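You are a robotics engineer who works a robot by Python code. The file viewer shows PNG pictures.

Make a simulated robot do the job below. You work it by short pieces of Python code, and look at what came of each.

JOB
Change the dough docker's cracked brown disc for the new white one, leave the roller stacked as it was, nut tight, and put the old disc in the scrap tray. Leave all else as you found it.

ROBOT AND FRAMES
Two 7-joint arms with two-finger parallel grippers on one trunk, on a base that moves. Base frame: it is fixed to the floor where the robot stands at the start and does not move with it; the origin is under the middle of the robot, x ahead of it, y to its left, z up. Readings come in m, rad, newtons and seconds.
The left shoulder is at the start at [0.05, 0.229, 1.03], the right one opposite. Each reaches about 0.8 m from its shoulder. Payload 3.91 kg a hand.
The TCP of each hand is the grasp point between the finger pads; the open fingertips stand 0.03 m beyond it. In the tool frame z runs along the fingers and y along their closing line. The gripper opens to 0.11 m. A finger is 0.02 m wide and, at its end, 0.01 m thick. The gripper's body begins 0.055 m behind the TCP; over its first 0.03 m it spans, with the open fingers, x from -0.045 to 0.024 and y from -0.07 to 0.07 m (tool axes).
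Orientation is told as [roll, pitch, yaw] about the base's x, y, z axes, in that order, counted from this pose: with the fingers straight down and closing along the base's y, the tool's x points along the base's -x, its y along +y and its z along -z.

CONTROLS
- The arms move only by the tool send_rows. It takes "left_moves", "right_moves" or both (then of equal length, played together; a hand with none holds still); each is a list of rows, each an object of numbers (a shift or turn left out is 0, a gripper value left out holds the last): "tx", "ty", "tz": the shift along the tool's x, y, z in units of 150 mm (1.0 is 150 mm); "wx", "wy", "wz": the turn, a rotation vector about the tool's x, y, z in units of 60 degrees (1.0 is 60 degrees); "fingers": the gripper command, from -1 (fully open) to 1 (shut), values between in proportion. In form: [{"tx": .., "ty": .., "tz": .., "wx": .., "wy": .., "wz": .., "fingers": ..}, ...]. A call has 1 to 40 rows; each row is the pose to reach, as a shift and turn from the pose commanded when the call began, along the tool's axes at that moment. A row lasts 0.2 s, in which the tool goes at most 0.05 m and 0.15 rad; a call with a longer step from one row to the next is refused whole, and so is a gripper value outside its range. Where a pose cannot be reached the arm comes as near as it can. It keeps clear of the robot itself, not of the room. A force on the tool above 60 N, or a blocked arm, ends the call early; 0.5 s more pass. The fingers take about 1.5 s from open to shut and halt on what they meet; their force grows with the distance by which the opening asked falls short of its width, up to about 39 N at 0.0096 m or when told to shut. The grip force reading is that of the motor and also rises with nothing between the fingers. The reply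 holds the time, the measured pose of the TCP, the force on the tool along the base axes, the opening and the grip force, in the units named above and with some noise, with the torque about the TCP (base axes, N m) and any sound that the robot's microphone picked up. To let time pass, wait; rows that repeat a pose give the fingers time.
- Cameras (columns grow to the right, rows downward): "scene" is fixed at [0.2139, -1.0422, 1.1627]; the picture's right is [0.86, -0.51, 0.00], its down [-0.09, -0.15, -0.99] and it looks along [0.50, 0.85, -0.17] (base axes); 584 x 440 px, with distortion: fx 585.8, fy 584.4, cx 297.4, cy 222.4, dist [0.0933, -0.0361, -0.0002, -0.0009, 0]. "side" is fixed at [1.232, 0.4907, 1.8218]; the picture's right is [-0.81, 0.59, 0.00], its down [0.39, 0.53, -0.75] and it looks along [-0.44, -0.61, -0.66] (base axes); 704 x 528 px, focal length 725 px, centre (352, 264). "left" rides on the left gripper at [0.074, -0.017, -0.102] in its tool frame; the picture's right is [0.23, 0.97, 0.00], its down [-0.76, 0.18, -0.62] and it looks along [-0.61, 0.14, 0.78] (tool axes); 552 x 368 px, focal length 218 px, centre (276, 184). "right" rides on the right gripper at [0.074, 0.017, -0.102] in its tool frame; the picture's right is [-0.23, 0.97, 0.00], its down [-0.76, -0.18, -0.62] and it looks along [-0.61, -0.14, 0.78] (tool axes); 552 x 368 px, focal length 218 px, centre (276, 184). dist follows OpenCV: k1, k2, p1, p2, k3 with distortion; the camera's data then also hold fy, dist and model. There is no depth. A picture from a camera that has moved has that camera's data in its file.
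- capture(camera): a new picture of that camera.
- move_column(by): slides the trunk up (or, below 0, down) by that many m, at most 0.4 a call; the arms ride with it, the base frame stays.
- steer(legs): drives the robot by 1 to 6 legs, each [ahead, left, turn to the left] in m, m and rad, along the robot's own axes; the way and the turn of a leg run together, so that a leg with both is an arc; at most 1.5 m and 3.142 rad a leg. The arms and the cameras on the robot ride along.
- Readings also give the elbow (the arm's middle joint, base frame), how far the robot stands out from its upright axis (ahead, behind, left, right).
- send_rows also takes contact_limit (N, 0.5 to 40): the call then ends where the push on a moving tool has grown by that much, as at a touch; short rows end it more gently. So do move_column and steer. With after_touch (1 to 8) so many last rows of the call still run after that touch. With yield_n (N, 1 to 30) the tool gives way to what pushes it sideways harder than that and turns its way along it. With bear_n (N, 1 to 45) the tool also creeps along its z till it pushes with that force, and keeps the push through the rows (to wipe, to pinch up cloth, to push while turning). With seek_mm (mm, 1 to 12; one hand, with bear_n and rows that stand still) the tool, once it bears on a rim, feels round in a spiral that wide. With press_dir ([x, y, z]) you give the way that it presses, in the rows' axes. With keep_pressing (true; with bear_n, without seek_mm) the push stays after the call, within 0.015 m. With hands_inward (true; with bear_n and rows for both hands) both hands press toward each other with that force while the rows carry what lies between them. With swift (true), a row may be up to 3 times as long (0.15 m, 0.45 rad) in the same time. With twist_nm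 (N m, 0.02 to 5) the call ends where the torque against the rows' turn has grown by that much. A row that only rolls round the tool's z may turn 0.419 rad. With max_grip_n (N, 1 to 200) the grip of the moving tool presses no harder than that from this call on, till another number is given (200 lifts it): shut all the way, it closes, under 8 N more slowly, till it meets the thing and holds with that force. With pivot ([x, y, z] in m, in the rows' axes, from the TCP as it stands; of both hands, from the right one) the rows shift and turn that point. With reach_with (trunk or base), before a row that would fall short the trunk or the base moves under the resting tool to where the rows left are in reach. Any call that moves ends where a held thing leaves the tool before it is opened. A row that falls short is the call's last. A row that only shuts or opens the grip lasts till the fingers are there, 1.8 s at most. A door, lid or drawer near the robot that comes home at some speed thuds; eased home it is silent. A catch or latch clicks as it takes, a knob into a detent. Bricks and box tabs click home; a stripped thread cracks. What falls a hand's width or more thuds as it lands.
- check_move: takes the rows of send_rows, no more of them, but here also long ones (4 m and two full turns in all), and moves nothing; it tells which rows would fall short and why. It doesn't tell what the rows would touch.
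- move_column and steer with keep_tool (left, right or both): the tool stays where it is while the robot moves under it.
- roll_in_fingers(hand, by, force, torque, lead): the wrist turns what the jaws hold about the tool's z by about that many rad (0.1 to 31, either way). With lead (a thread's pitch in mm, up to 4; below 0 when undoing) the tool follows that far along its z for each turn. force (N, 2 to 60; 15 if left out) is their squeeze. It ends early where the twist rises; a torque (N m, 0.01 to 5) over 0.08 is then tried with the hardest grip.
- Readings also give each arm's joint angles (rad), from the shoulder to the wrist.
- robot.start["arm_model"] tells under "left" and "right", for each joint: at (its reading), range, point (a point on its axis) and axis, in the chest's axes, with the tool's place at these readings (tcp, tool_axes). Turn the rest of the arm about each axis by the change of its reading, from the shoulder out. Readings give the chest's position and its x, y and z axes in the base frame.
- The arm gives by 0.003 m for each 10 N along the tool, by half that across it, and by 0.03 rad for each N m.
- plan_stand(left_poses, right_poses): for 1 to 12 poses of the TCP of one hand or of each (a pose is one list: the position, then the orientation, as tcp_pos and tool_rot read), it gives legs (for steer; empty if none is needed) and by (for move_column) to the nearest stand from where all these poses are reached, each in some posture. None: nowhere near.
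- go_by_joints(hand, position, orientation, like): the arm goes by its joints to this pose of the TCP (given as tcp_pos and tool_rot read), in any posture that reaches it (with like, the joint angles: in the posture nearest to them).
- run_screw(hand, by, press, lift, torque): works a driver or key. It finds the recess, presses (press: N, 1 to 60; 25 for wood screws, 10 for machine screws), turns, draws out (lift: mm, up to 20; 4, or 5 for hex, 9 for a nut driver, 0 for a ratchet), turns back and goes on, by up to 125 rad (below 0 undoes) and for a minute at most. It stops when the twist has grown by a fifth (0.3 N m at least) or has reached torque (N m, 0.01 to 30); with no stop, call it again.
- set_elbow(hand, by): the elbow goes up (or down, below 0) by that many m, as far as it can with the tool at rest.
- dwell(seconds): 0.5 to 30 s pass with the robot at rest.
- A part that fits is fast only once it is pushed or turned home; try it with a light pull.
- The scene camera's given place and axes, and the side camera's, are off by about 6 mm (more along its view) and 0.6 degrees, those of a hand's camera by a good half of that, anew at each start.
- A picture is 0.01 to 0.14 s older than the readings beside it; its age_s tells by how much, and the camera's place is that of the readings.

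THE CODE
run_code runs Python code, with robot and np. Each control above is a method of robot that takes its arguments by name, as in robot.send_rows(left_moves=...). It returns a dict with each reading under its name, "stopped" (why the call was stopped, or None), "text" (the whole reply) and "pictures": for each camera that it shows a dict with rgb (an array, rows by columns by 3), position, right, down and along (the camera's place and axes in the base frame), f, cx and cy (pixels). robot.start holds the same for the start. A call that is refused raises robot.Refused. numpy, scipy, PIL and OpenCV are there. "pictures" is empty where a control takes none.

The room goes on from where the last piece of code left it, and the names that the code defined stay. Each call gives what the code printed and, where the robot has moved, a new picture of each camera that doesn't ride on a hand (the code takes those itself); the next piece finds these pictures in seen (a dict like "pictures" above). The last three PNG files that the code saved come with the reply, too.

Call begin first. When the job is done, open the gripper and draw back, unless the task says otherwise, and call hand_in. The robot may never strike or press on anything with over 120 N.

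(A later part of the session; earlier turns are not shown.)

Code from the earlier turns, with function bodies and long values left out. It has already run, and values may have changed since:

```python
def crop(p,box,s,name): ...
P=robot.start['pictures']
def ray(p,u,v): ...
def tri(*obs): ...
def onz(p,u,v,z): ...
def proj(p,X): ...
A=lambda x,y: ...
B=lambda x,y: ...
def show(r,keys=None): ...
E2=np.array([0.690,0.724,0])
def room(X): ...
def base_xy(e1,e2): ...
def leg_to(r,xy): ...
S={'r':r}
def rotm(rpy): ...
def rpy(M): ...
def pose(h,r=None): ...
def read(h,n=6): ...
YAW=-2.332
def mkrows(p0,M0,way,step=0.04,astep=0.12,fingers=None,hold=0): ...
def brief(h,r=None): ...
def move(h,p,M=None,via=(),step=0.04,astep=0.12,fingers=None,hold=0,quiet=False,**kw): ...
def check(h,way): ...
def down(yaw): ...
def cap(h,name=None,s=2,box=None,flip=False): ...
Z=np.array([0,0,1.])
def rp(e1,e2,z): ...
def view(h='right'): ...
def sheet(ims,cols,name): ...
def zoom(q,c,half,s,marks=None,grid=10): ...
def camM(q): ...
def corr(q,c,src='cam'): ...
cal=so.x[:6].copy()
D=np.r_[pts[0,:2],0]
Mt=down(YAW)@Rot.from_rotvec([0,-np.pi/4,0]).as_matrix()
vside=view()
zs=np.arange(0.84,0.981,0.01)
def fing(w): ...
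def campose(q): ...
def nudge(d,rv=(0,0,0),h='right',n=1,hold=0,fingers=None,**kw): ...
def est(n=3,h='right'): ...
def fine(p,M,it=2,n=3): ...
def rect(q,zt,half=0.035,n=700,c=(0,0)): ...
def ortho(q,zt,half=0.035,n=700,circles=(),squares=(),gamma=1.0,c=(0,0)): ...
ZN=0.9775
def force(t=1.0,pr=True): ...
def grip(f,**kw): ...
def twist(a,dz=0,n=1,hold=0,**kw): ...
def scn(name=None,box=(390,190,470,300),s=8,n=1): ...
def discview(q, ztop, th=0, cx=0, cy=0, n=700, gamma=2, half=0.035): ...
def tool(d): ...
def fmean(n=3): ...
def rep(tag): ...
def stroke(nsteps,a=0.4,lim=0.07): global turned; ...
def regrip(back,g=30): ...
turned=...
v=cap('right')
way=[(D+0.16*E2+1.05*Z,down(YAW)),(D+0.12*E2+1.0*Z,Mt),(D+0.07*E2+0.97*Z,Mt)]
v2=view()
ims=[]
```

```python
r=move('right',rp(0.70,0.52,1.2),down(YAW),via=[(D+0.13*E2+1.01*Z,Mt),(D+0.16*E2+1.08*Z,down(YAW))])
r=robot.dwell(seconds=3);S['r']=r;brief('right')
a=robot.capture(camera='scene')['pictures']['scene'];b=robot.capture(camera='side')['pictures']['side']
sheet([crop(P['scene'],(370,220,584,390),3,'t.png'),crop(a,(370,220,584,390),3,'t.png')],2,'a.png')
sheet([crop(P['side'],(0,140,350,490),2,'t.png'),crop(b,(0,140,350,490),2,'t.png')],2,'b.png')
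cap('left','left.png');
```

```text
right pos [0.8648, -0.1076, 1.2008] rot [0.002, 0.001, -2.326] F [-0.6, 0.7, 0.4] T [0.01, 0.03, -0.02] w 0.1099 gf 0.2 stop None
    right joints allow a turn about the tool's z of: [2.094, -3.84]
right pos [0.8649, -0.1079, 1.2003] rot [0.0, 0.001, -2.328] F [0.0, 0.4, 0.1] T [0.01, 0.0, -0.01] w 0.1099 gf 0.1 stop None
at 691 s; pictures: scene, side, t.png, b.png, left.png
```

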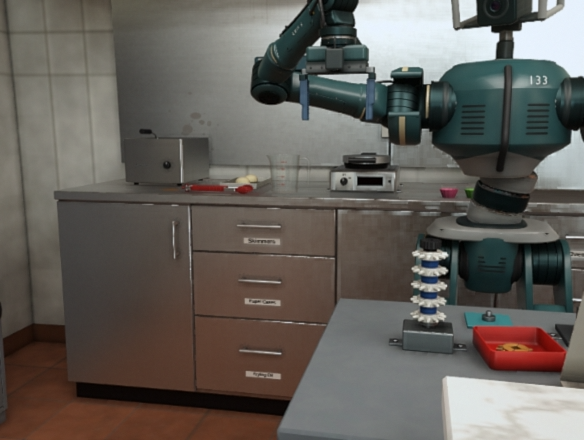

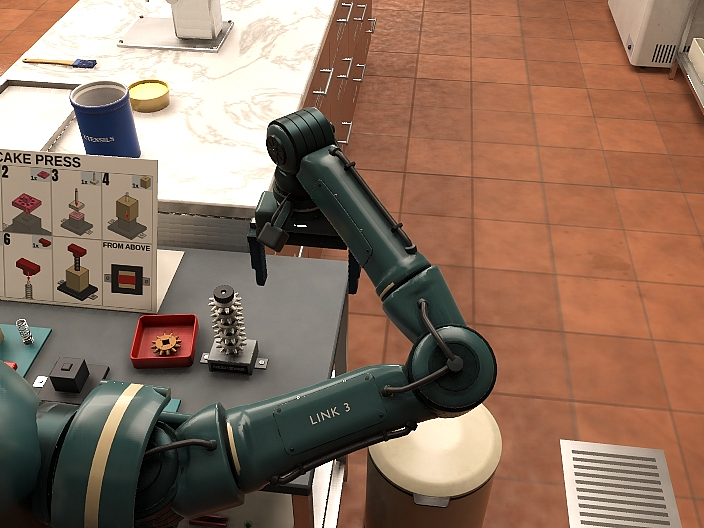

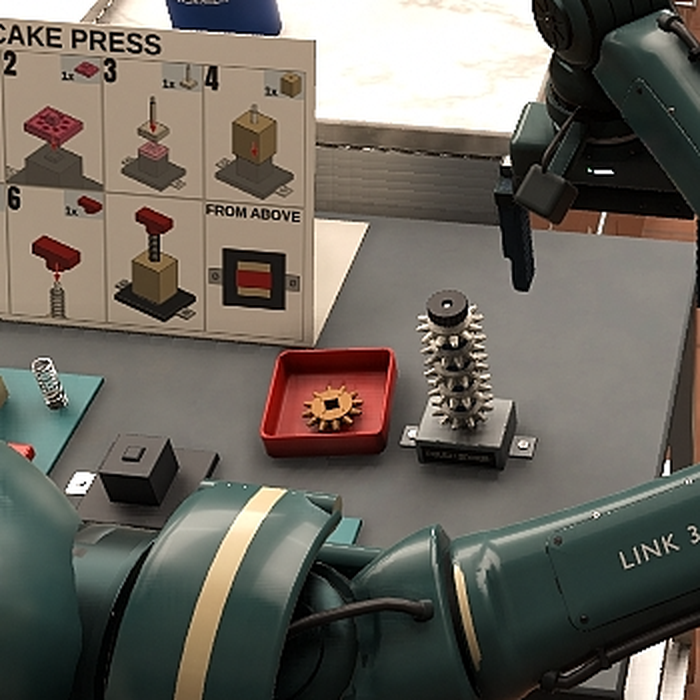

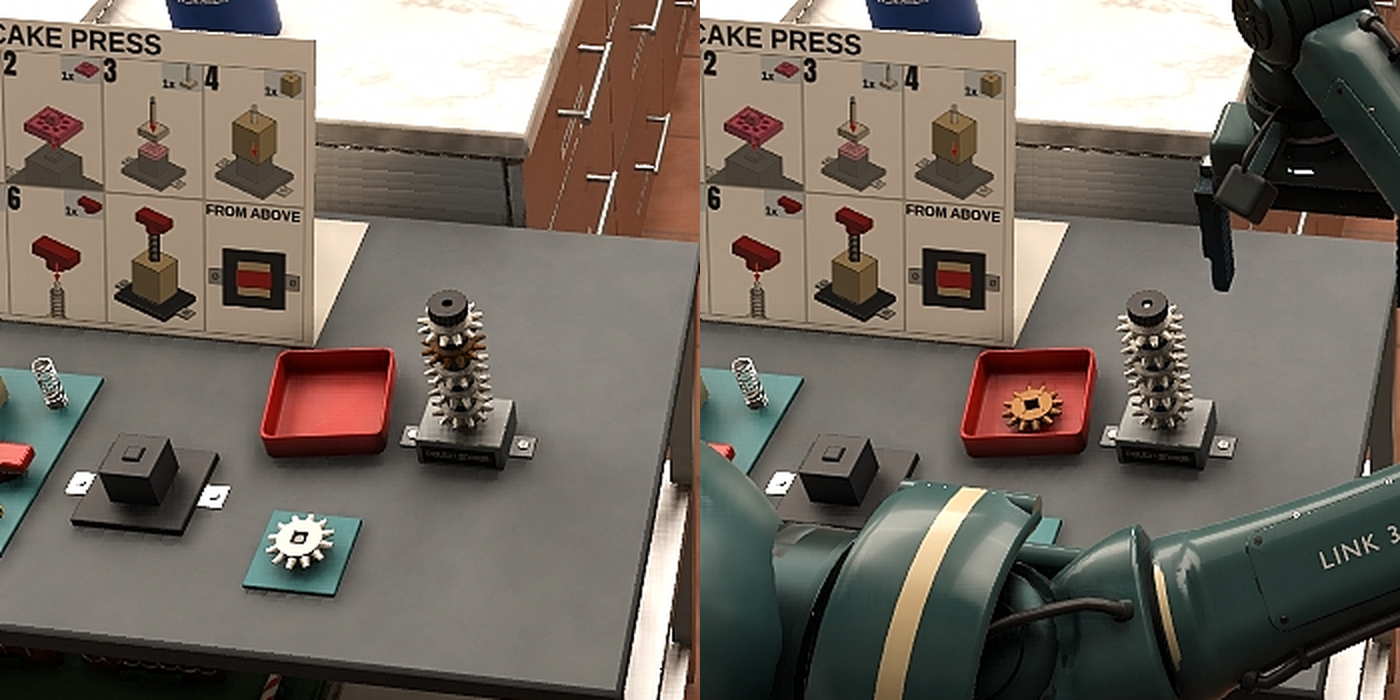

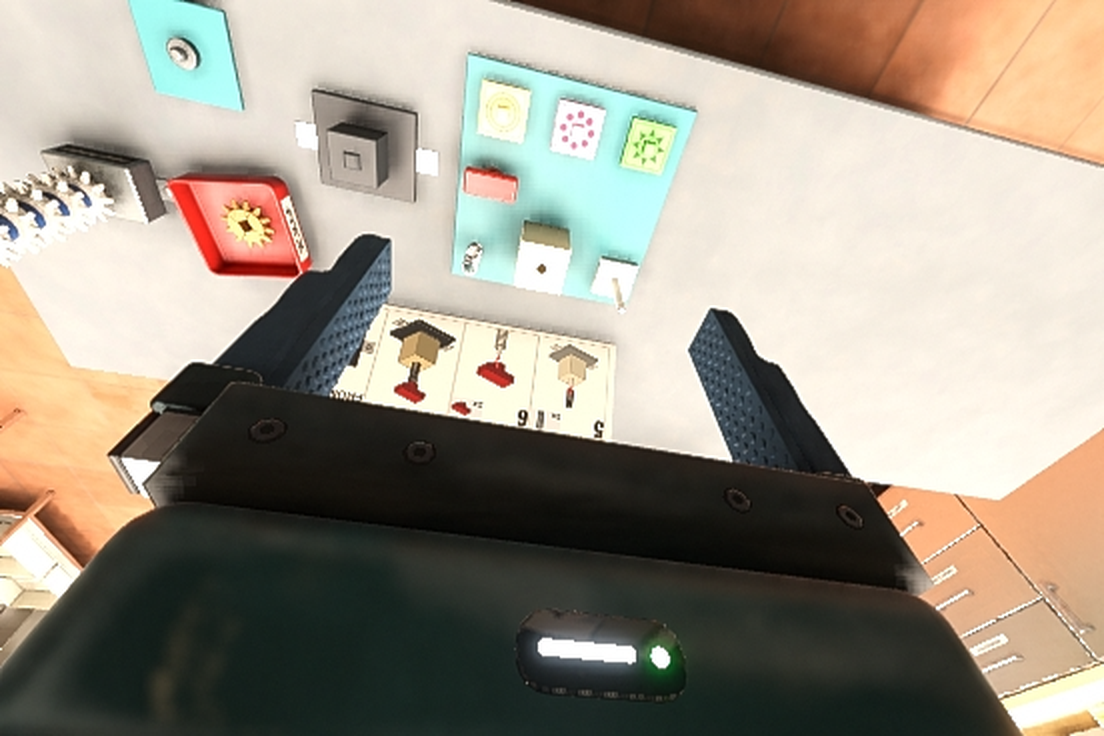

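Request:
hand_in()

```text
Handed in.
```

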